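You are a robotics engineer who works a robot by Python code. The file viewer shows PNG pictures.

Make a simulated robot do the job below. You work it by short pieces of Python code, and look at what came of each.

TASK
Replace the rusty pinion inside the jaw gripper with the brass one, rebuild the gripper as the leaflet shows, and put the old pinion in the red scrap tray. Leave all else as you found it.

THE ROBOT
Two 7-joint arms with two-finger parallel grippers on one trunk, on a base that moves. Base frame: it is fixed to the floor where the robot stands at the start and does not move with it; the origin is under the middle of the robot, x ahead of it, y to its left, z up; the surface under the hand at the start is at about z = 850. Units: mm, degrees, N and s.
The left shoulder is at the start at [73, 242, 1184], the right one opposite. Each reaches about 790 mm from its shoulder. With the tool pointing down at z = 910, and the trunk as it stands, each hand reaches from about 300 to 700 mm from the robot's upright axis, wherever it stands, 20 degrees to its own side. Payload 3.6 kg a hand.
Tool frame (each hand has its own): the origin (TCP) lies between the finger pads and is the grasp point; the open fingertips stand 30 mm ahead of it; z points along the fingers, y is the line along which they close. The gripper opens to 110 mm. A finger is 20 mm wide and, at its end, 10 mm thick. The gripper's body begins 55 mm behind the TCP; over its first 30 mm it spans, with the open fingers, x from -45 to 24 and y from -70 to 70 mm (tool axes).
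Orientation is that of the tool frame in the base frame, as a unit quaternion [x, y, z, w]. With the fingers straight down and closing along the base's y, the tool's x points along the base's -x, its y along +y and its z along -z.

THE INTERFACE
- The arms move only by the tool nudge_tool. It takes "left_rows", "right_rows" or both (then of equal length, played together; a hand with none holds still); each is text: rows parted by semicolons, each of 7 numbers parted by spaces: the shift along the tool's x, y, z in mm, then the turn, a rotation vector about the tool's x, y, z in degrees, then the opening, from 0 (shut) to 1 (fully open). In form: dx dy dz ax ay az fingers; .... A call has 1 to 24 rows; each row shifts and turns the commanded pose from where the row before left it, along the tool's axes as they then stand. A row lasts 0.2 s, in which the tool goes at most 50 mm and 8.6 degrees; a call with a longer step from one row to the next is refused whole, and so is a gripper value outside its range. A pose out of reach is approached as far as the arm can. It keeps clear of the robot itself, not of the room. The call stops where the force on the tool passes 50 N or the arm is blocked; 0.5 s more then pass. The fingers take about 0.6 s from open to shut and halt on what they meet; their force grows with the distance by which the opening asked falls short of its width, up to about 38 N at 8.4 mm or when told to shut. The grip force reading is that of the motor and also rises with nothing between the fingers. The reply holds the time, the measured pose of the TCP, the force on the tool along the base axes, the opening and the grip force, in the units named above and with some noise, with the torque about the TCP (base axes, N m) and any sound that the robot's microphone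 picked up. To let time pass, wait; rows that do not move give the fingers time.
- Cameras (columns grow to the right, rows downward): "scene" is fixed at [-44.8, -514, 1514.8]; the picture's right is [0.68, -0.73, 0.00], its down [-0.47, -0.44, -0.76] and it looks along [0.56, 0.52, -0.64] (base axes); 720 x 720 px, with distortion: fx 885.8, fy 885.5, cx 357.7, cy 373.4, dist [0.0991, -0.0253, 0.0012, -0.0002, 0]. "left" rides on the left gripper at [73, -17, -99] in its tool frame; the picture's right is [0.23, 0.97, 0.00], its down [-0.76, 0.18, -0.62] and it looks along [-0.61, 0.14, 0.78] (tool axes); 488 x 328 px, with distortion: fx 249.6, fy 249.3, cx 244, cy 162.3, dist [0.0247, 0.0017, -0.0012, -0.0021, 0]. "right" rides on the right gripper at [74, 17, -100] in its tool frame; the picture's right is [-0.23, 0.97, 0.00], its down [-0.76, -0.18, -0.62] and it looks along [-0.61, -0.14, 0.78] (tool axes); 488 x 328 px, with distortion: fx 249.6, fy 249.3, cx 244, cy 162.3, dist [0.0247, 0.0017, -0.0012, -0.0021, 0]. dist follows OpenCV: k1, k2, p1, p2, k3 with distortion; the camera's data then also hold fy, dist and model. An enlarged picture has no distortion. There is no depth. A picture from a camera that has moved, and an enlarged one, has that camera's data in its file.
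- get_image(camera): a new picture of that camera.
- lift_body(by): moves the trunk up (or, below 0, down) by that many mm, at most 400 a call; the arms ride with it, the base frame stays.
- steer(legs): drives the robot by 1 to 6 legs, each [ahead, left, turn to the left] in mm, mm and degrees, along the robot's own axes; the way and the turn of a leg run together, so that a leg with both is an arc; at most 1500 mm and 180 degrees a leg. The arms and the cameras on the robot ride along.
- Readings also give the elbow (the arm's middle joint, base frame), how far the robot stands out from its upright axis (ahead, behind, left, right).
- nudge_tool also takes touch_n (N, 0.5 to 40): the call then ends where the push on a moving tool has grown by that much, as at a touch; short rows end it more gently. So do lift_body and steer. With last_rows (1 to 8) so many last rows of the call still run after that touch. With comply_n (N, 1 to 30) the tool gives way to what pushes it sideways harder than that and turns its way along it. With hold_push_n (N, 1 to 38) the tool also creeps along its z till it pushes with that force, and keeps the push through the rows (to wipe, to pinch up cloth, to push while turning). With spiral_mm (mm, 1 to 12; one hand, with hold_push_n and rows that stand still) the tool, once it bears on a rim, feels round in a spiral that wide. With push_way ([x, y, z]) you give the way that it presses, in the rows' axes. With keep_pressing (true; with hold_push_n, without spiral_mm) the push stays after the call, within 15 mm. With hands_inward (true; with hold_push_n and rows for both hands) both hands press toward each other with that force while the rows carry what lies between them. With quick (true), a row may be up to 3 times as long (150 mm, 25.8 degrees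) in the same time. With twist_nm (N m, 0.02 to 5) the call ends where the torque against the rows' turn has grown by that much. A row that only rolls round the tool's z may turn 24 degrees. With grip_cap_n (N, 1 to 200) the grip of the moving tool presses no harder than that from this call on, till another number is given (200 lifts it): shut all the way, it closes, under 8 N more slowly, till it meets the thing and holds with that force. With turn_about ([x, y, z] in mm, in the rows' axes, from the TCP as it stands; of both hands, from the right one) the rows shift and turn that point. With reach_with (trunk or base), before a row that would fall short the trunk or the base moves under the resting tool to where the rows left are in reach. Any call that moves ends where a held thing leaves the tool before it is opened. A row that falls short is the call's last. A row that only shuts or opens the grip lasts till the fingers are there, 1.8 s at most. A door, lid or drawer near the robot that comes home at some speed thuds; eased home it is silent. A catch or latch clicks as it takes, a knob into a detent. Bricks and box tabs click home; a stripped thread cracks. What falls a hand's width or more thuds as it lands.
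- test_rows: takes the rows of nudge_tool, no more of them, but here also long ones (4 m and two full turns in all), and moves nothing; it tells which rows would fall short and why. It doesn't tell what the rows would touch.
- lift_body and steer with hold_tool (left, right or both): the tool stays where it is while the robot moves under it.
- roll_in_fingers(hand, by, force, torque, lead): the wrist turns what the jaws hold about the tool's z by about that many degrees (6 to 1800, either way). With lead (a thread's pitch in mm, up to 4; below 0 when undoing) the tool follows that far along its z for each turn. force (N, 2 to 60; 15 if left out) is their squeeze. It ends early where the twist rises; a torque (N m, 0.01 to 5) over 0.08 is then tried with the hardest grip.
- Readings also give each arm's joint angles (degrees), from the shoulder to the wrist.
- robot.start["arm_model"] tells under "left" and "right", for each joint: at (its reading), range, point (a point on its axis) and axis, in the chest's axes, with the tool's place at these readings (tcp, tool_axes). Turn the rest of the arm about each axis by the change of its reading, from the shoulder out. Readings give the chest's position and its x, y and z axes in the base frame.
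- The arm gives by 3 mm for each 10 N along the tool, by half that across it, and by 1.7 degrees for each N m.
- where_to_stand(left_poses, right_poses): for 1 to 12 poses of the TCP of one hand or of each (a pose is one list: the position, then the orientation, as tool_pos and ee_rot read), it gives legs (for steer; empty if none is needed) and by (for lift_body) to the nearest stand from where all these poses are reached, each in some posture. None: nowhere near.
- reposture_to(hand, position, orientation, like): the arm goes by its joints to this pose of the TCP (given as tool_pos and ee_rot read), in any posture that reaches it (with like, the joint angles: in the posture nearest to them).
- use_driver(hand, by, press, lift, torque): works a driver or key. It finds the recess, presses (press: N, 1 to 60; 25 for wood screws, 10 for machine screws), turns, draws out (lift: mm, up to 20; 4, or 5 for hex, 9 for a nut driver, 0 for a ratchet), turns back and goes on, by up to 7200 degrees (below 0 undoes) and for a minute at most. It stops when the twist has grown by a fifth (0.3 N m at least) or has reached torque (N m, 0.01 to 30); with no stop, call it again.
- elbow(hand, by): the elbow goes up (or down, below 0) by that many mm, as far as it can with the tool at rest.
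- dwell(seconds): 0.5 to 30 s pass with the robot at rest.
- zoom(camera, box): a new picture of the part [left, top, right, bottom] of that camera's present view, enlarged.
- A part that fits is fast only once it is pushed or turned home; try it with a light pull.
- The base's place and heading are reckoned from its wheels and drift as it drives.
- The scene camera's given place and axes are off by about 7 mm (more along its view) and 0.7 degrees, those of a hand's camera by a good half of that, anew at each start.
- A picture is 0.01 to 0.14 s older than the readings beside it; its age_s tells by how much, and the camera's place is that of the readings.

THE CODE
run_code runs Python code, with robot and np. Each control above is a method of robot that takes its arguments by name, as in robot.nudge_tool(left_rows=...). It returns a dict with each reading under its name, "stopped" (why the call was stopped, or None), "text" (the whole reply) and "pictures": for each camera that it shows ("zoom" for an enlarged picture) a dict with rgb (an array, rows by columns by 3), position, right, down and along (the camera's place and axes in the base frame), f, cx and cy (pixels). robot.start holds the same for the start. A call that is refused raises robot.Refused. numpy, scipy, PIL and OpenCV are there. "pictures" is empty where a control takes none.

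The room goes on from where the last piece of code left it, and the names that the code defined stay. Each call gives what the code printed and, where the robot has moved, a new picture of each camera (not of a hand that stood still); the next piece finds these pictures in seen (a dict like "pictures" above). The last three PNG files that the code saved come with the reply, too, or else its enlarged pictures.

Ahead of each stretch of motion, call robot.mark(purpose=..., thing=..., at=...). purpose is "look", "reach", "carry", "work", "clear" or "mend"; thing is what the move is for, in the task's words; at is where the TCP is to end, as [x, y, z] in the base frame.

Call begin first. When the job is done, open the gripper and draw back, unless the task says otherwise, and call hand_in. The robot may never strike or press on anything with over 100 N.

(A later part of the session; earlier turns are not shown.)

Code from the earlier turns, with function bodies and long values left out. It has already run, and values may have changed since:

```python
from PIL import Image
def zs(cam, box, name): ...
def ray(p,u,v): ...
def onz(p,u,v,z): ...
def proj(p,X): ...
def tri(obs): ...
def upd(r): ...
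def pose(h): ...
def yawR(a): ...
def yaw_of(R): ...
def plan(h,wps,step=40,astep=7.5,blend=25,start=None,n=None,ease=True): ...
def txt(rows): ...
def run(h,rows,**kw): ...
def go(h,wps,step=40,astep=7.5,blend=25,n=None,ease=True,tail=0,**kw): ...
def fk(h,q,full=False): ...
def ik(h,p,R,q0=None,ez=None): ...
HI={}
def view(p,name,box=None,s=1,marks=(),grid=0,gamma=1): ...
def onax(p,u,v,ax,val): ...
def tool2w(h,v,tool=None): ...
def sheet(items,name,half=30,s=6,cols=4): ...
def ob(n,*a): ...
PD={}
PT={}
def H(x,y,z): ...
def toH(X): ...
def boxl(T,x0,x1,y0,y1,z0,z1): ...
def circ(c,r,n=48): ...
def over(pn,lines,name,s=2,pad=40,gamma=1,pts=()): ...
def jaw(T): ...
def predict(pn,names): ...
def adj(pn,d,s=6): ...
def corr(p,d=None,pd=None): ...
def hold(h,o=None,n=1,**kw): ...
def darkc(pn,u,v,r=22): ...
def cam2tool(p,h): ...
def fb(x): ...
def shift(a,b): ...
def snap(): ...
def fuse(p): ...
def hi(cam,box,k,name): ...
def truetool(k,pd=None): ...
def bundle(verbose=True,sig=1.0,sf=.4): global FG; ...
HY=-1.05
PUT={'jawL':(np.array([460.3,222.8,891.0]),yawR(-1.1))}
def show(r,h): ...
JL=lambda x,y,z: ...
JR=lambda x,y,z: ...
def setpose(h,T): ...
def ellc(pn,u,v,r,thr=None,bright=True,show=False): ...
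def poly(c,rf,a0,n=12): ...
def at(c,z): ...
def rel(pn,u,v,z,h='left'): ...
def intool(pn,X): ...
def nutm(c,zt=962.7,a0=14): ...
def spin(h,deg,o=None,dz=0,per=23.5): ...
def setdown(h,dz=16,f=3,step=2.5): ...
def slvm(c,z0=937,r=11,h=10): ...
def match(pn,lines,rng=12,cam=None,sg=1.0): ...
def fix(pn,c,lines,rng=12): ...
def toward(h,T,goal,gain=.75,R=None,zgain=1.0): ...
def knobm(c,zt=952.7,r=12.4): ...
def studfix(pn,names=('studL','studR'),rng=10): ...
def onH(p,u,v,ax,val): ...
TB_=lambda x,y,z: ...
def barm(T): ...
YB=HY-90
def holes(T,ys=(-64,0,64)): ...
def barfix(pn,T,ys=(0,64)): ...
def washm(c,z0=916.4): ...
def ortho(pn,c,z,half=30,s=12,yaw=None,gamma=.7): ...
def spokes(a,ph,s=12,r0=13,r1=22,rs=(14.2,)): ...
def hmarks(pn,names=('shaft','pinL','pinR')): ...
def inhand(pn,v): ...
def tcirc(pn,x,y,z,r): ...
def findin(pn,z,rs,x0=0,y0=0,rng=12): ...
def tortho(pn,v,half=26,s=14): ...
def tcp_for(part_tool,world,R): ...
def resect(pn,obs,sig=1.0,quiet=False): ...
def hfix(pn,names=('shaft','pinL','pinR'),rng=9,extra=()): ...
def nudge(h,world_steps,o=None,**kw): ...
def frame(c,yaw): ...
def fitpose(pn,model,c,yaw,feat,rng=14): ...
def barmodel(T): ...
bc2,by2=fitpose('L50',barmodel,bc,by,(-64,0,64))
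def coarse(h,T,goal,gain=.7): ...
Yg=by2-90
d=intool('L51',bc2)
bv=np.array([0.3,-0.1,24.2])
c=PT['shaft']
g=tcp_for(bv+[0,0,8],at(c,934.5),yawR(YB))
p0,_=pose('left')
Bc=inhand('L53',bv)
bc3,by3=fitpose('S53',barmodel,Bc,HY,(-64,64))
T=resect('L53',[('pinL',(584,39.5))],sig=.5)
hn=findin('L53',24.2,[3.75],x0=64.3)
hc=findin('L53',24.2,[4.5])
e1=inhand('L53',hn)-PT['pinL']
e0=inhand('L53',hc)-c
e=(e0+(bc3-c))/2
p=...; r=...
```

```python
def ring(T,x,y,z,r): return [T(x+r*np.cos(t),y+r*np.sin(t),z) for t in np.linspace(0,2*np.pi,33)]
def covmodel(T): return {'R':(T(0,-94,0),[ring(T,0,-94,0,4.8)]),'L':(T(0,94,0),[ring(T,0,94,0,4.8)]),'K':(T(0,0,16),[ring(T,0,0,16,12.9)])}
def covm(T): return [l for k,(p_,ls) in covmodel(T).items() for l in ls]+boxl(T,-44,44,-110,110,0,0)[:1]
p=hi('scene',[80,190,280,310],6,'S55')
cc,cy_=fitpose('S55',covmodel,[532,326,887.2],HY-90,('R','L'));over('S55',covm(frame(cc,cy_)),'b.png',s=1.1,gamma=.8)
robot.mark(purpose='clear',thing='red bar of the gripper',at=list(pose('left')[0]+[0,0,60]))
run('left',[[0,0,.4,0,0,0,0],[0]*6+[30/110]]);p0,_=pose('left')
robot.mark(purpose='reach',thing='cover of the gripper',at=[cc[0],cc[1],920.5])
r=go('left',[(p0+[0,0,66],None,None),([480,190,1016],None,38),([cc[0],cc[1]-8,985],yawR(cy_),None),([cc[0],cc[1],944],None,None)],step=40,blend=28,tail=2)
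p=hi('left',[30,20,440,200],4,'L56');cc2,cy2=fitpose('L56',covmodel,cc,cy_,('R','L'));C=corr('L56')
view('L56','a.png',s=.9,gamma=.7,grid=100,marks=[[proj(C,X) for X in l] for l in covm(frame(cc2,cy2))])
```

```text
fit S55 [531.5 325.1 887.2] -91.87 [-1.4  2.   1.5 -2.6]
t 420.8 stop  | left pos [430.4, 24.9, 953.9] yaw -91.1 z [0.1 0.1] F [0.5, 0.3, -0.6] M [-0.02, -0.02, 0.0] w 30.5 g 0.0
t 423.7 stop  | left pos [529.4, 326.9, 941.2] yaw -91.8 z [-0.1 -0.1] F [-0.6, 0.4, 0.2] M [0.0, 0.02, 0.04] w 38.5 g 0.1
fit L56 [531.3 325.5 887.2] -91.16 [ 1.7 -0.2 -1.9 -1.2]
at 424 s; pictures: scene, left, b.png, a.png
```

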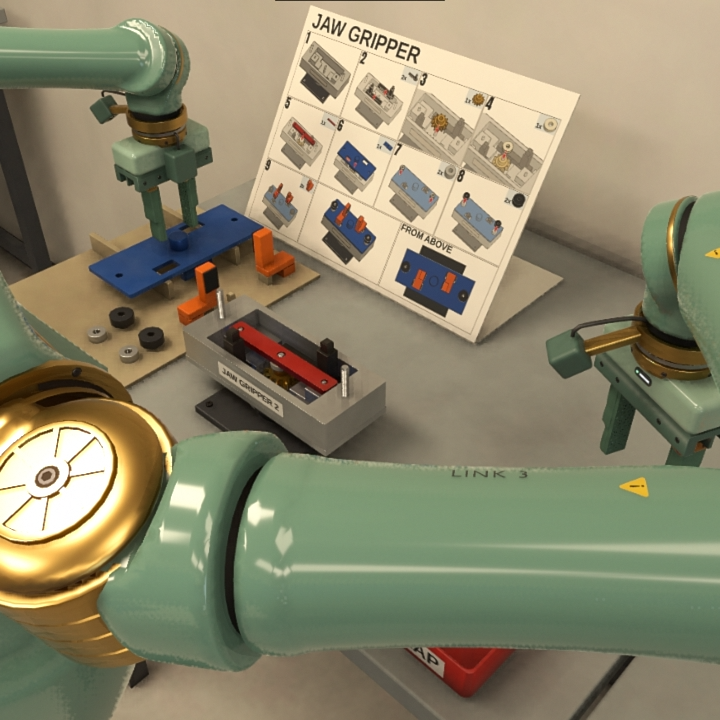

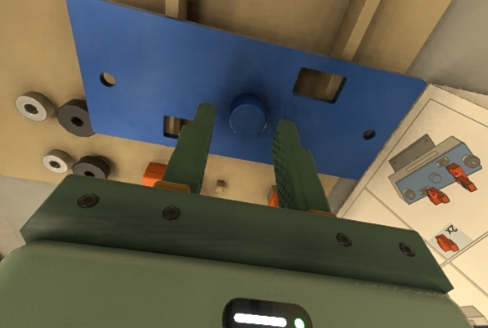

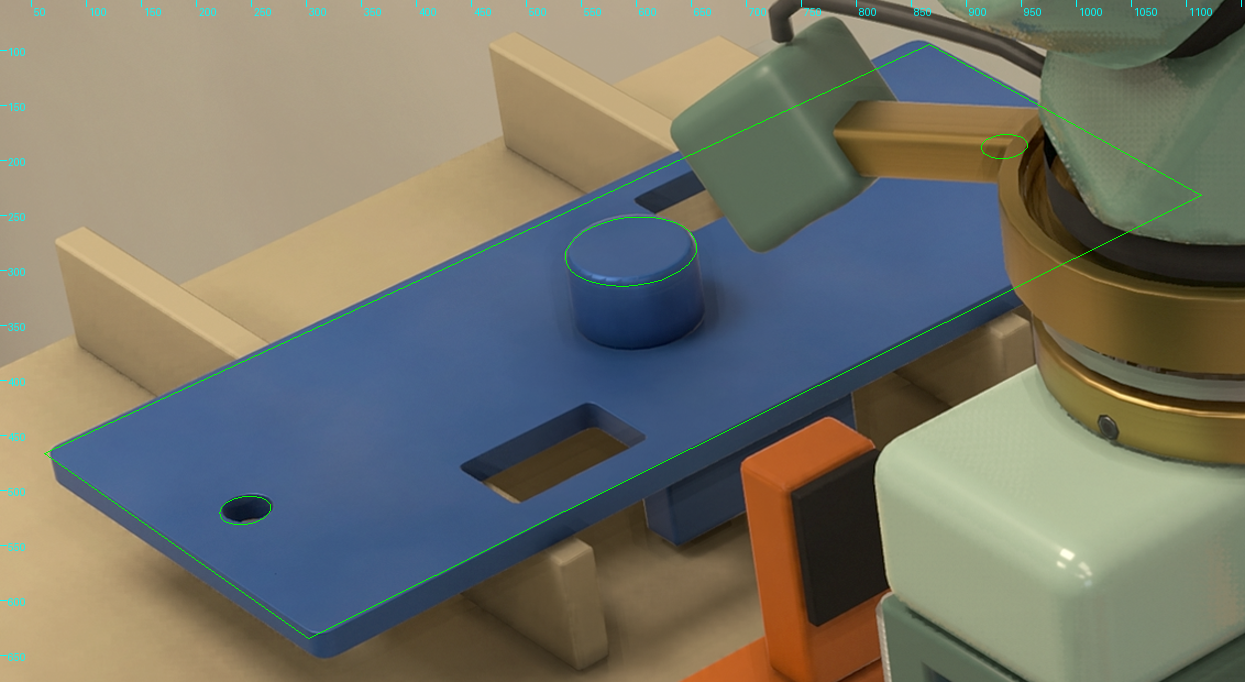

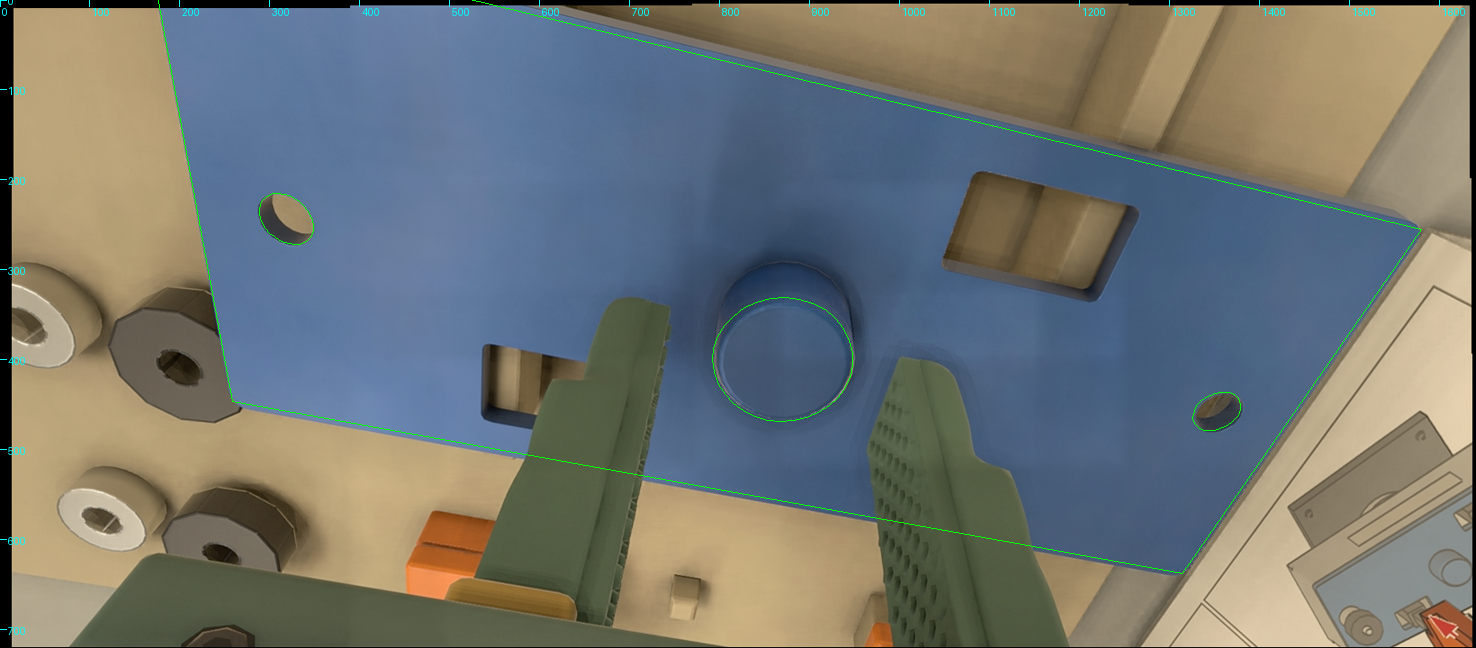

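```python
def covfix(pn,Tf,rng=10):
    PD.pop(pn,None);M=covmodel(Tf)
    return resect(pn,[(M[k][0],proj(corr(pn),M[k][0])+match(pn,M[k][1],rng)) for k in('R','L')])
T=covfix('L56',frame(cc2,cy2),4);Yg=-91.05
coarse('left',T,cc2)
r=go('left',[(at(cc2,931),yawR(Yg),None),(at(cc2,920.8),None,35)],step=6,touch_n=6,tail=1)
p=hi('left',[30,20,440,200],4,'L57');T=covfix('L57',frame(cc2,cy2),14);d=intool('L57',cc2);print(d)
if not r['stopped'] and abs(d[0])<4 and abs(d[1])<3.5:
    toward('left',T,cc2,gain=.9,R=yawR(Yg))
    r=run('left',plan('left',[(at(cc2,920.8),yawR(Yg),31)],n=1)+[[0]*6+[31/110]]+[[0]*6+[0]]*2)
    p=hi('left',[30,20,440,200],4,'L58')
    for k in('L30','L58'): print(k,findin(k,34.2,[4.8],y0=-94),findin(k,34.2,[4.8],y0=94))
```

```text
resect [-0.03, -0.18, 0.51, 0.01, -0.0, -0.01] res [ 0.4  0.1 -0.5 -0.3] tool [529.5 326.3 940.7] yaw -91.82
t 425.2 stop  | left pos [530.9, 325.8, 922.0] yaw -91.0 z [-0.3  0. ] F [0.6, -1.4, -0.5] M [-0.03, 0.03, 0.01] w 35.2 g 0.0
resect [-0.53, 0.17, 0.51, -0.01, -0.05, -0.01] res [ 0.1  0.2 -0.6 -0. ] tool [530.4 325.3 921.8] yaw -91.01
[ 0.3  1.  34.6]
t 426.4 stop  | left pos [531.4, 326.3, 921.8] yaw -91.1 z [ 0.4 -0.4] F [0.1, 1.4, 1.4] M [0.06, -0.29, 0.01] w 25.3 g 38.2
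L30 [  0.7 -93.9  34.2] [-0.1 94.2 34.2]
L58 [ -0.5 -94.6  34.2] [-0.6 93.9 34.2]
at 426 s; pictures: scene, left, 747_zoom.png, 748_zoom.png, 749_zoom.png
```

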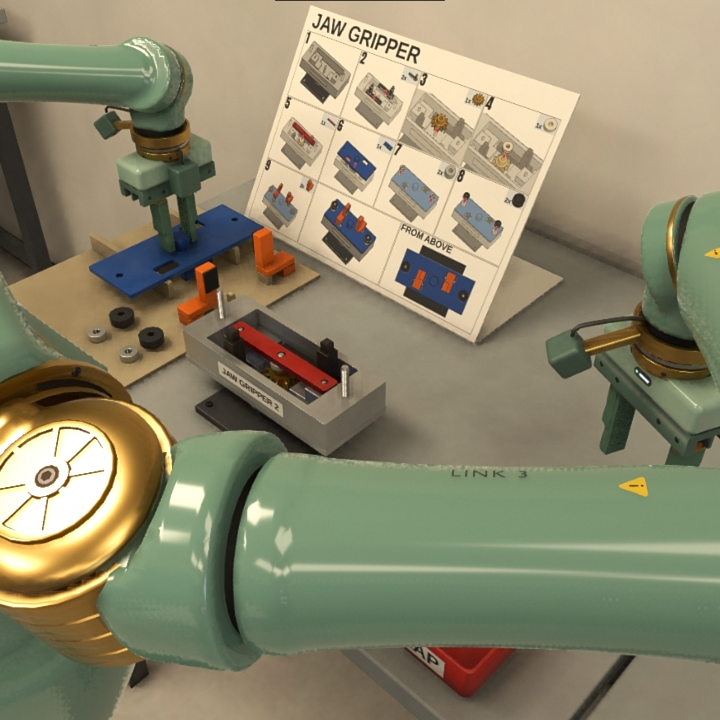

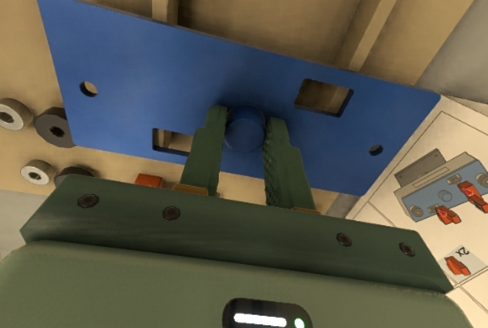

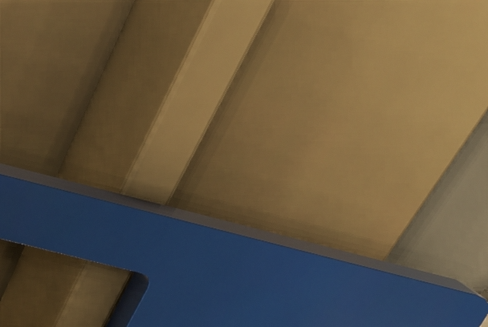

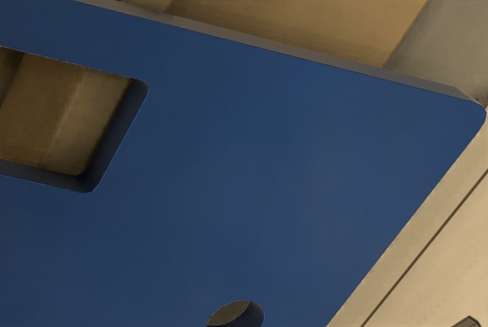

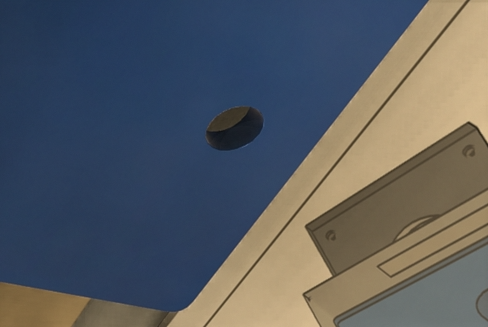

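```python
cv=np.array([-.55,-.35,34.2]);c=H(0,0,0)
g=tcp_for(cv+[0,0,6],at(c,971.5),yawR(HY));print(g)
robot.mark(purpose='carry',thing='cover of the gripper',at=[g[0],g[1],971.2])
p0,_=pose('left')
r=go('left',[(p0+[0,0,60],None,None),([p0[0]-3,p0[1]-15,1025],yawR(-88),None),([470,150,1056],yawR(-38),None),([g[0]+1,g[1]+6,1056],yawR(HY),None),(at(g,1036),None,None)],step=28,astep=6.5,blend=25)
coarse('left',pose('left'),g,.6)
r=go('left',[(at(g,g[2]+12),yawR(HY),None),(g,None,None)],step=7,touch_n=5,tail=1)
p=hi('left',[30,0,440,200],4,'L59');view(p,'a.png',s=.9,gamma=.7,grid=100)
p=hi('scene',[160,250,400,460],5,'S59')
hR=findin('L59',34.2,[4.8],y0=-94);hL=findin('L59',34.2,[4.8],y0=94);print(hR,hL)
Cc=inhand('L59',(hR+hL)/2);cc3,cy3=fitpose('S59',covmodel,Cc,HY,('R','L'));print('scene',cc3-c,'readings',Cc-c)
over('S59',covm(frame(cc3,cy3))+hmarks('S59',('studL','studR')),'b.png',s=1.1,gamma=.8)
```

```text
[ 430.4   27.6 1011.7]
t 430.6 stop  | left pos [431.4, 24.0, 1034.3] yaw -0.9 z [-0.2  0.6] F [1.3, -0.4, -3.8] M [0.0, -0.02, 0.0] w 25.3 g 38.7
t 432.1 stop  | left pos [431.3, 28.3, 1011.4] yaw -1.1 z [ 0.4 -0. ] F [0.2, -0.4, -4.8] M [0.02, 0.01, 0.0] w 25.3 g 37.5
[ -0.6 -94.5  34.2] [-0.7 94.  34.2]
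fit S59 [432.7  30.8 977.3] -0.98 [ 0.4  0.7 -0.5 -0.9]
scene [  1.8   3.6 977.3] readings [  1.1   1.2 977.3]
at 432 s; pictures: scene, left, a.png, b.png
```

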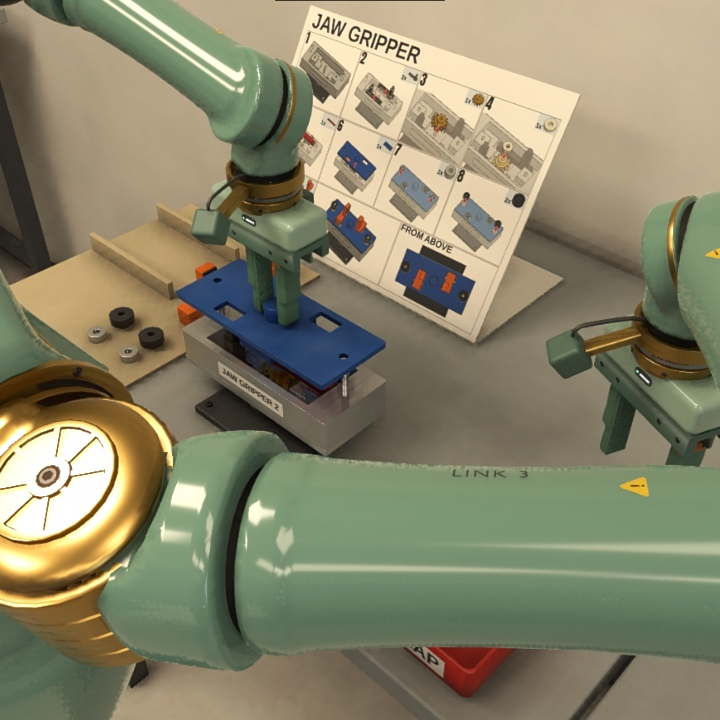

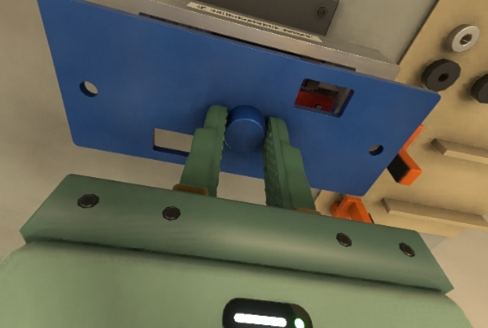

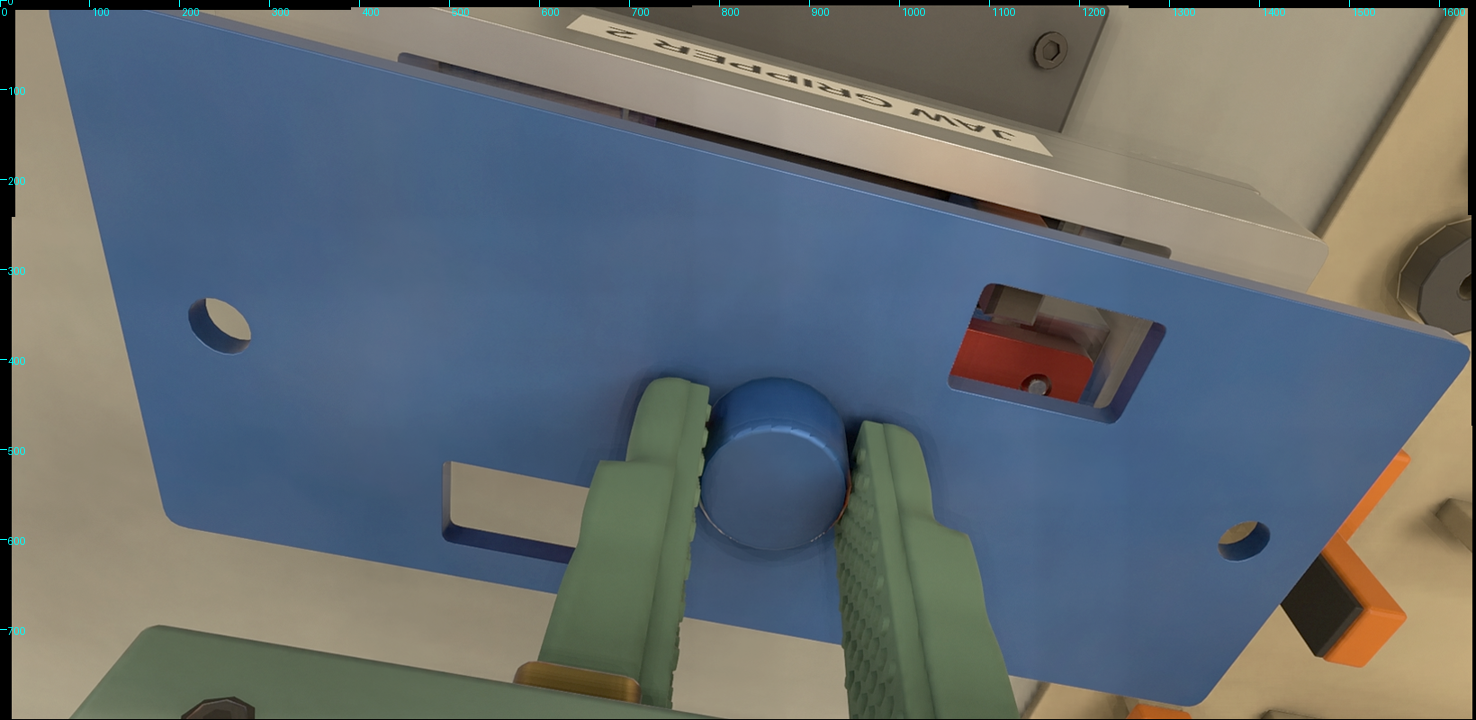

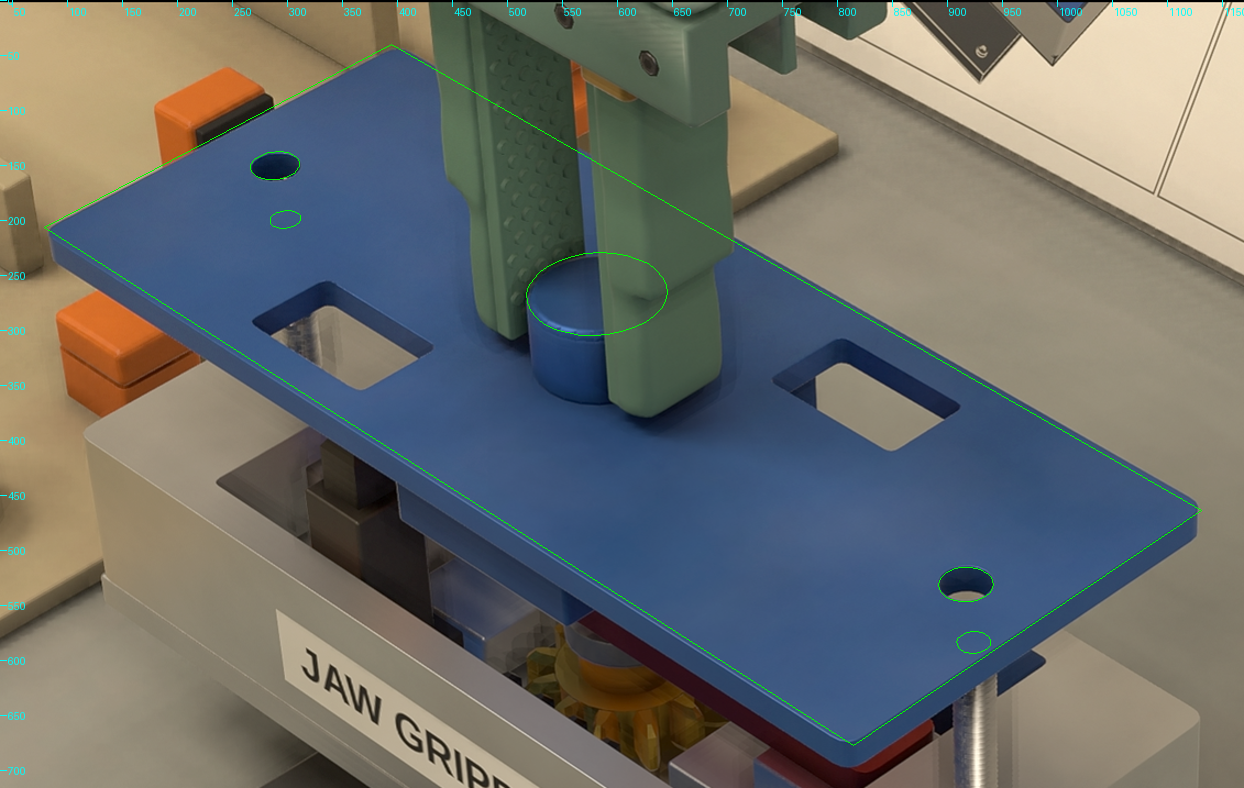

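```python
def labfix(pn,names=('labTL','labTR','labBL','labBR'),extra=(),rng=10):
    PD.pop(pn,None);Q=[PT[n] for n in('labTL','labTR','labBR','labBL')];E={}
    for i,n in enumerate(('labTL','labTR','labBR','labBL')):
        a,b_,c_=Q[i-1],Q[i],Q[(i+1)%4];u=lambda v:v/np.linalg.norm(v)
        E[n]=[[b_+u(a-b_)*min(14,np.linalg.norm(a-b_)),b_,b_+u(c_-b_)*min(14,np.linalg.norm(c_-b_))]]
    for k,g_ in enumerate((rng,3)):
        T=resect(pn,[(n,proj(corr(pn),PT[n])+match(pn,E[n],g_)) for n in names]+[(n,proj(corr(pn),PT[n])+match(pn,[circ(PT[n],rr)],g_)) for n,rr in extra],quiet=k==0)
    return T
T=labfix('L59',extra=[('bolt',4.7)])
sheet(predict('L59',['labTL','labTR','labBL','labBR','bolt','pinL']),'a.png',half=25,s=4,cols=6)
def holes2(pl,ps):
    out=[]
    for y0 in(-94,94):
        h_=findin(pl,34.2,[4.8],y0=y0);W=inhand(pl,h_);ds=match(ps,[circ(W,4.8)],12)
        X,res=tri([(corr(ps),*(proj(corr(ps),W)+ds)),(corr(pl),*proj(corr(pl),W))]);out.append(X);print('hand only',toH(W),'both',toH(X),res)
    return out
XR,XL=holes2('L59','S59')
```

```text
resect [0.34, 0.35, -0.66, 0.02, 0.07, 0.0] res [ 0.4  0.6 -0.6  0.3 -0.1  0.1 -0.1  0.1  2.4 -2.4] tool [ 431.    29.2 1012.2] yaw -1.03
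hand only [  0.7 -92.5 977.9] both [  0.1 -91.9 979.3] [0.2 0.2]
hand only [  0.7  96.  978.1] both [  0.2  95.4 978.9] [0.1 0.1]
at 432 s; pictures: a.png
```

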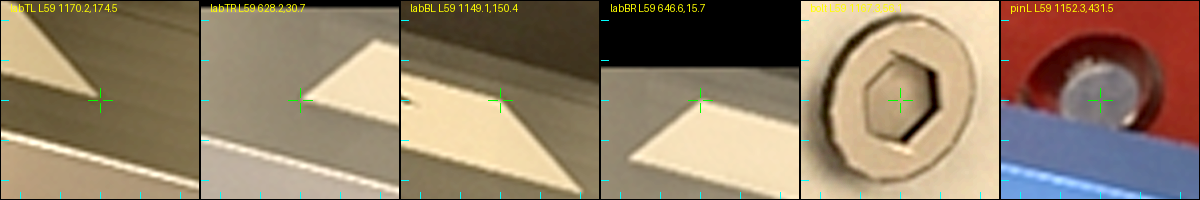

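```python
e=(XR+XL)/2-c
robot.mark(purpose='work',thing='cover of the gripper',at=[g[0],g[1],971.2])
r=nudge('left',[([-e[0]-.1,-e[1],-2],2),([0,0,-8],5),([0,0,-35],12)],touch_n=12)
p=hi('scene',[160,250,400,460],5,'S60');over('S60',covm(frame(at(c,937),HY))+hmarks('S60',('studL','studR')),'b.png',s=1.1,gamma=.8)
```

```text
t 436.1 stop  | left pos [431.5, 27.2, 971.0] yaw -1.0 z [0.4 0.4] F [-1.9, 0.7, 3.4] M [0.25, 0.06, 0.05] w 25.3 g 38.4
at 436 s; pictures: scene, left, b.png
```

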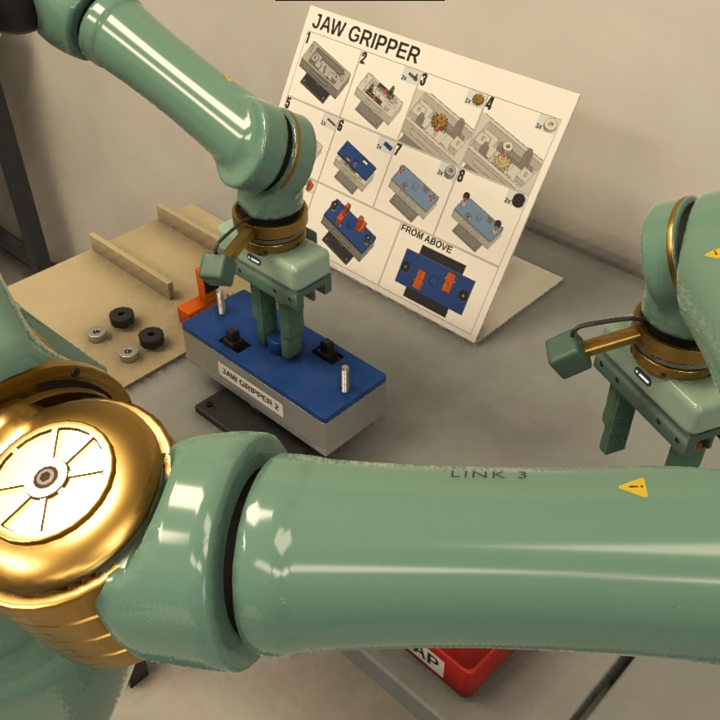

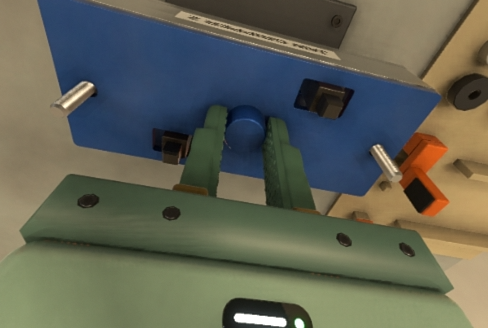

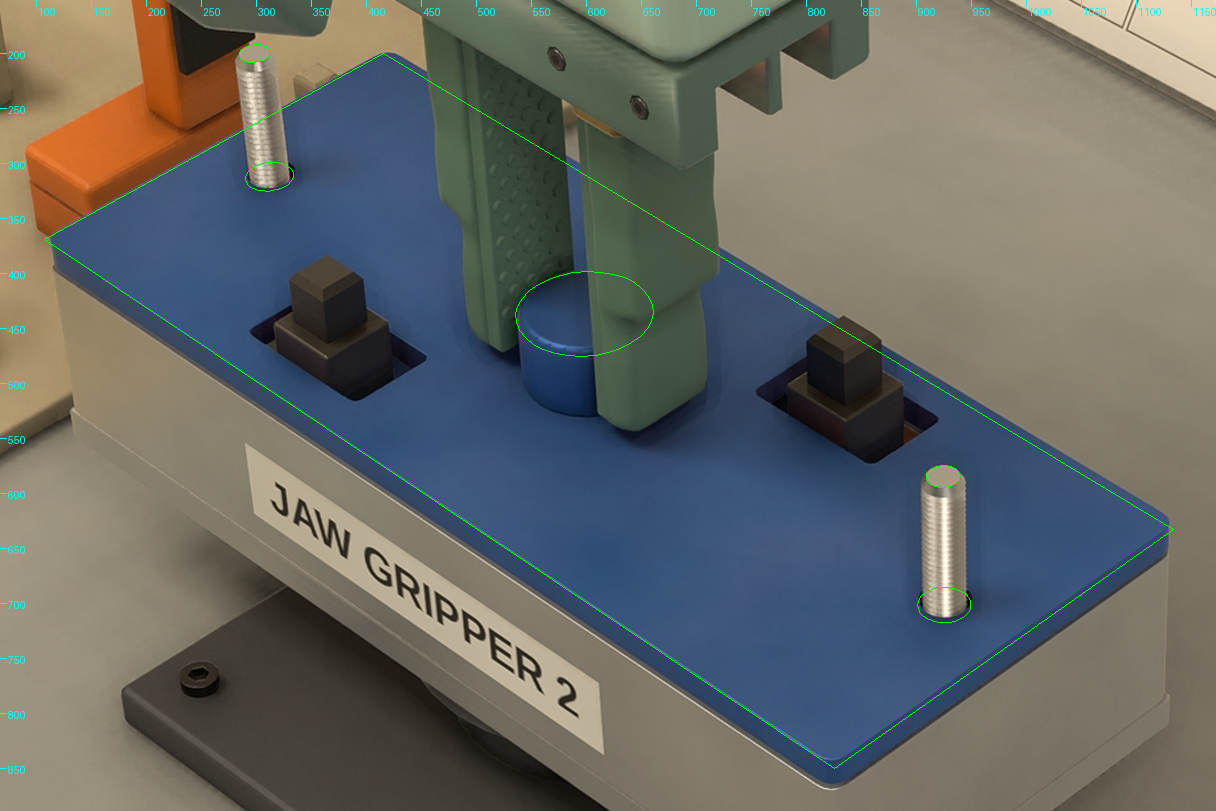

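```python
p=hi('scene',[70,280,190,400],6,'S61')
def locate(pn,c,lines_fn,rng=16):
    c=np.array(c,float)
    for g_ in(rng,3):
        C=corr(pn);d=match(pn,lines_fn(c),g_);c=onz(C,*(proj(C,c)+d),c[2])
    return c
slv=lambda c:[circ(c,11),circ(c,4.5)]
nut=lambda c:[circ(c,14.7),circ(c,4.6)]
LOC={k:locate('S61',at(PUT[k][0],866),slv) for k in('slvL','slvR')}
LOC.update({k:locate('S61',at(PUT[k][0],871.7),nut) for k in('nutL','nutR')});print(LOC)
over('S61',[l for k in LOC for l in (slv if k[0]=='s' else nut)(LOC[k])],'c.png',s=1.8,gamma=.7)
robot.mark(purpose='clear',thing='cover of the gripper',at=list(pose('left')[0]+[0,0,50]))
hold('left',38);p0,_=pose('left');s0=LOC['slvL']
robot.mark(purpose='reach',thing='left sleeve of the gripper',at=[s0[0],s0[1],888.5])
r=go('left',[(p0+[0,0,50],None,None),([378,195,1018],None,34),([s0[0],s0[1],960],yawR(HY),None),(at(s0,910),None,None)],step=40,blend=28,tail=2)
p=hi('scene',[160,250,400,460],5,'S62');over('S62',covm(frame(at(c,937),HY))+hmarks('S62',('studL','studR')),'b.png',s=1.1,gamma=.8)
p=hi('left',[160,40,340,190],4,'L62');T=fix('L62',s0,slv(s0),rng=16);over('L62',slv(s0),'a.png',s=2,gamma=.7,pad=120)
```

```text
{'slvL': array([367.7, 221.2, 866. ]), 'slvR': array([365.1, 279.1, 866. ]), 'nutL': array([401. , 221.2, 871.7]), 'nutR': array([402. , 279.4, 871.7])}
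t 437.7 stop  | left pos [431.7, 26.9, 971.3] yaw -1.0 z [0.4 0.4] F [-0.3, 0.4, 0.1] M [0.02, -0.02, -0.03] w 38.3 g 0.1
t 440.4 stop  | left pos [365.0, 221.3, 904.0] yaw -1.0 z [-0.2 -1. ] F [-0.5, 0.2, 0.2] M [-0.05, 0.02, -0.02] w 34.2 g 0.0
shift [-5.  1.]
resect [0.67, -0.14, -0.02, 0.01, 0.05, 0.01] res [ 0.1 -0. ] tool [365.  221.7 903.8] yaw -1.01
at 440 s; pictures: scene, left, c.png, b.png, a.png
```

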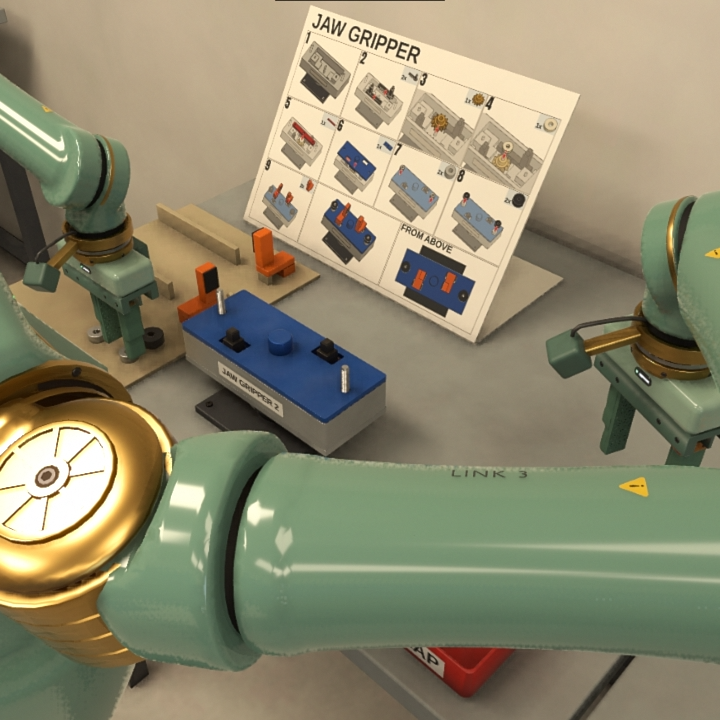

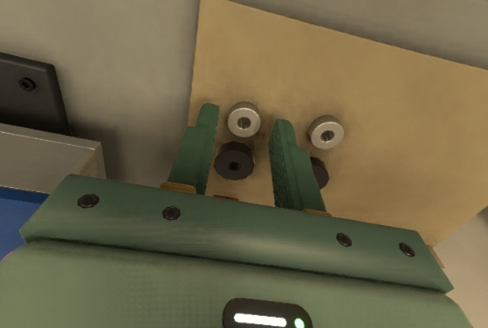

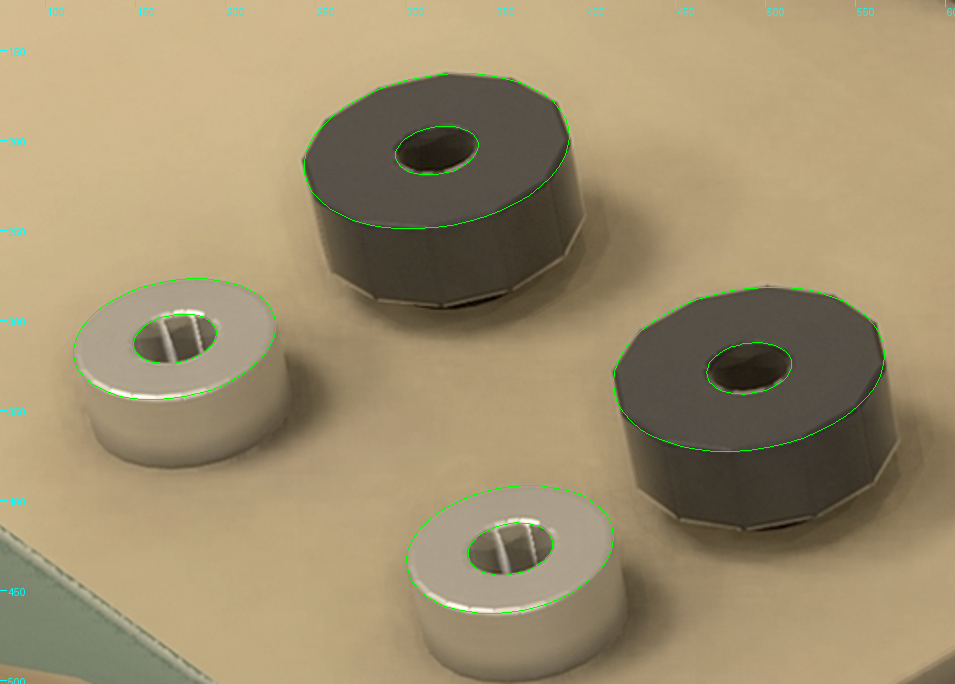

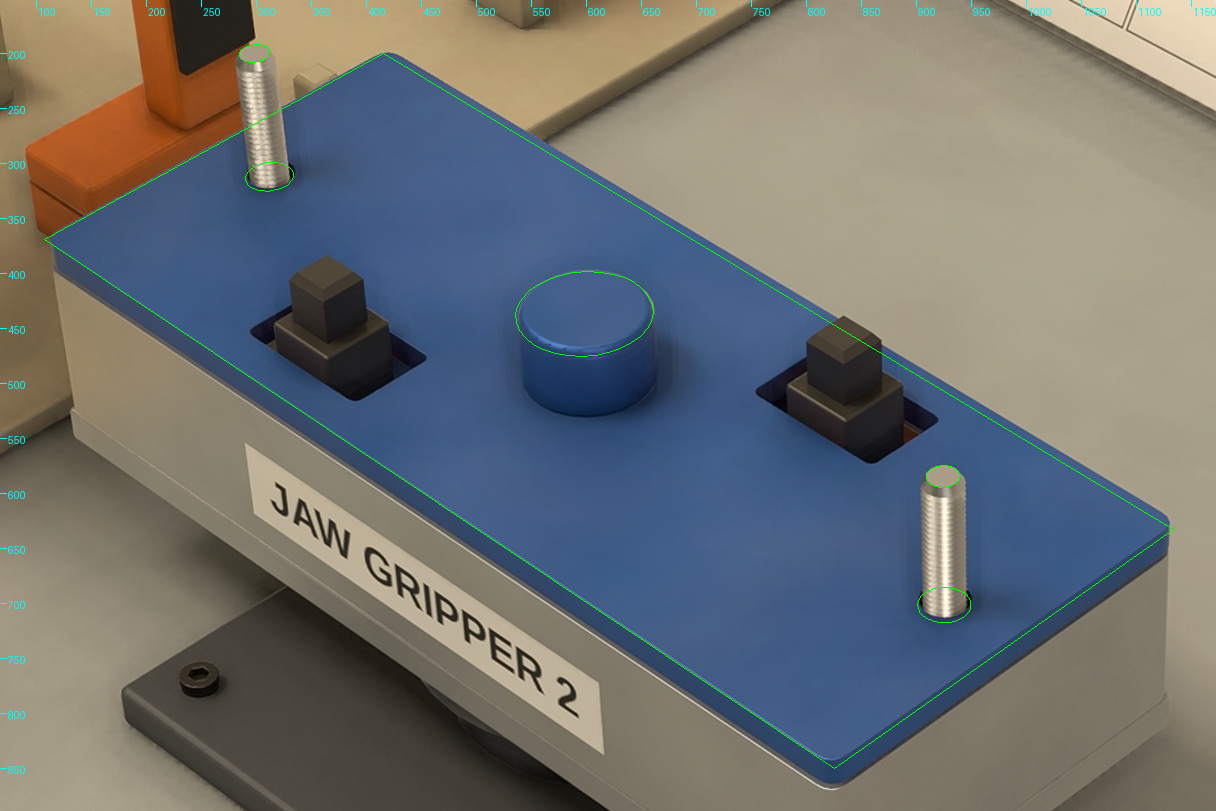

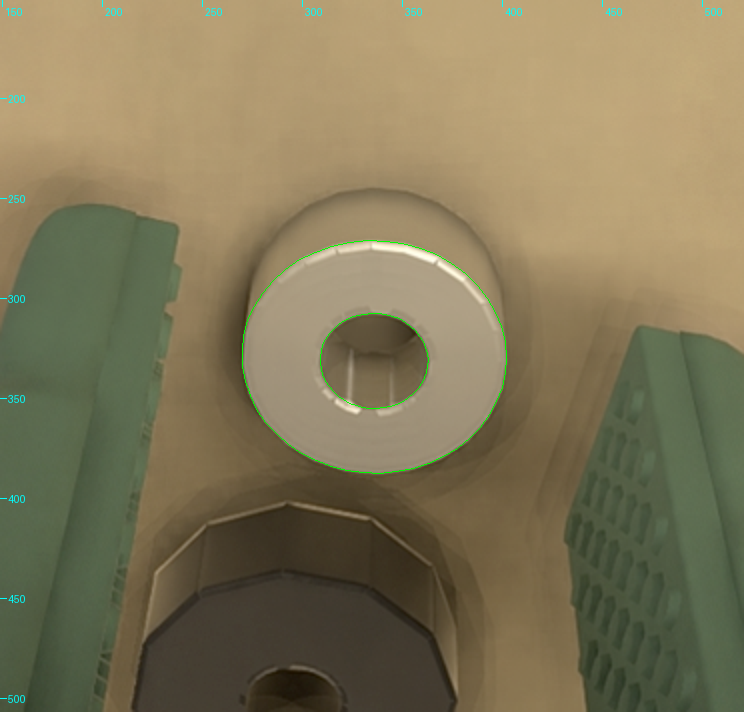

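```python
for k in ['S1','S12','S13','S15','S16','S21','S62']:
    p=HI[k];print(k,p['rgb'].shape,p['f'],p['cx'],p['cy'])
M=covm(frame(at(H(0,0,0),937),HY))
over('S12',M,'a.png',s=1.5,pad=30,gamma=.7)
over('S62',M,'b.png',s=1.5,pad=30,gamma=.7)
```

```text
S1 (1400, 1650, 3) 4429.0 1438.5 966.9999999999999
S12 (960, 1200, 3) 5314.799999999999 946.1999999999999 620.3999999999999
S13 (720, 720, 3) 5314.799999999999 1186.1999999999998 920.3999999999999
S15 (720, 720, 3) 5314.799999999999 1186.1999999999998 860.3999999999999
S16 (720, 720, 3) 5314.799999999999 1186.1999999999998 920.3999999999999
S21 (720, 720, 3) 5314.799999999999 406.19999999999993 440.39999999999986
S62 (1050, 1200, 3) 4429.0 988.5 616.9999999999999
at 440 s; pictures: a.png, b.png
```

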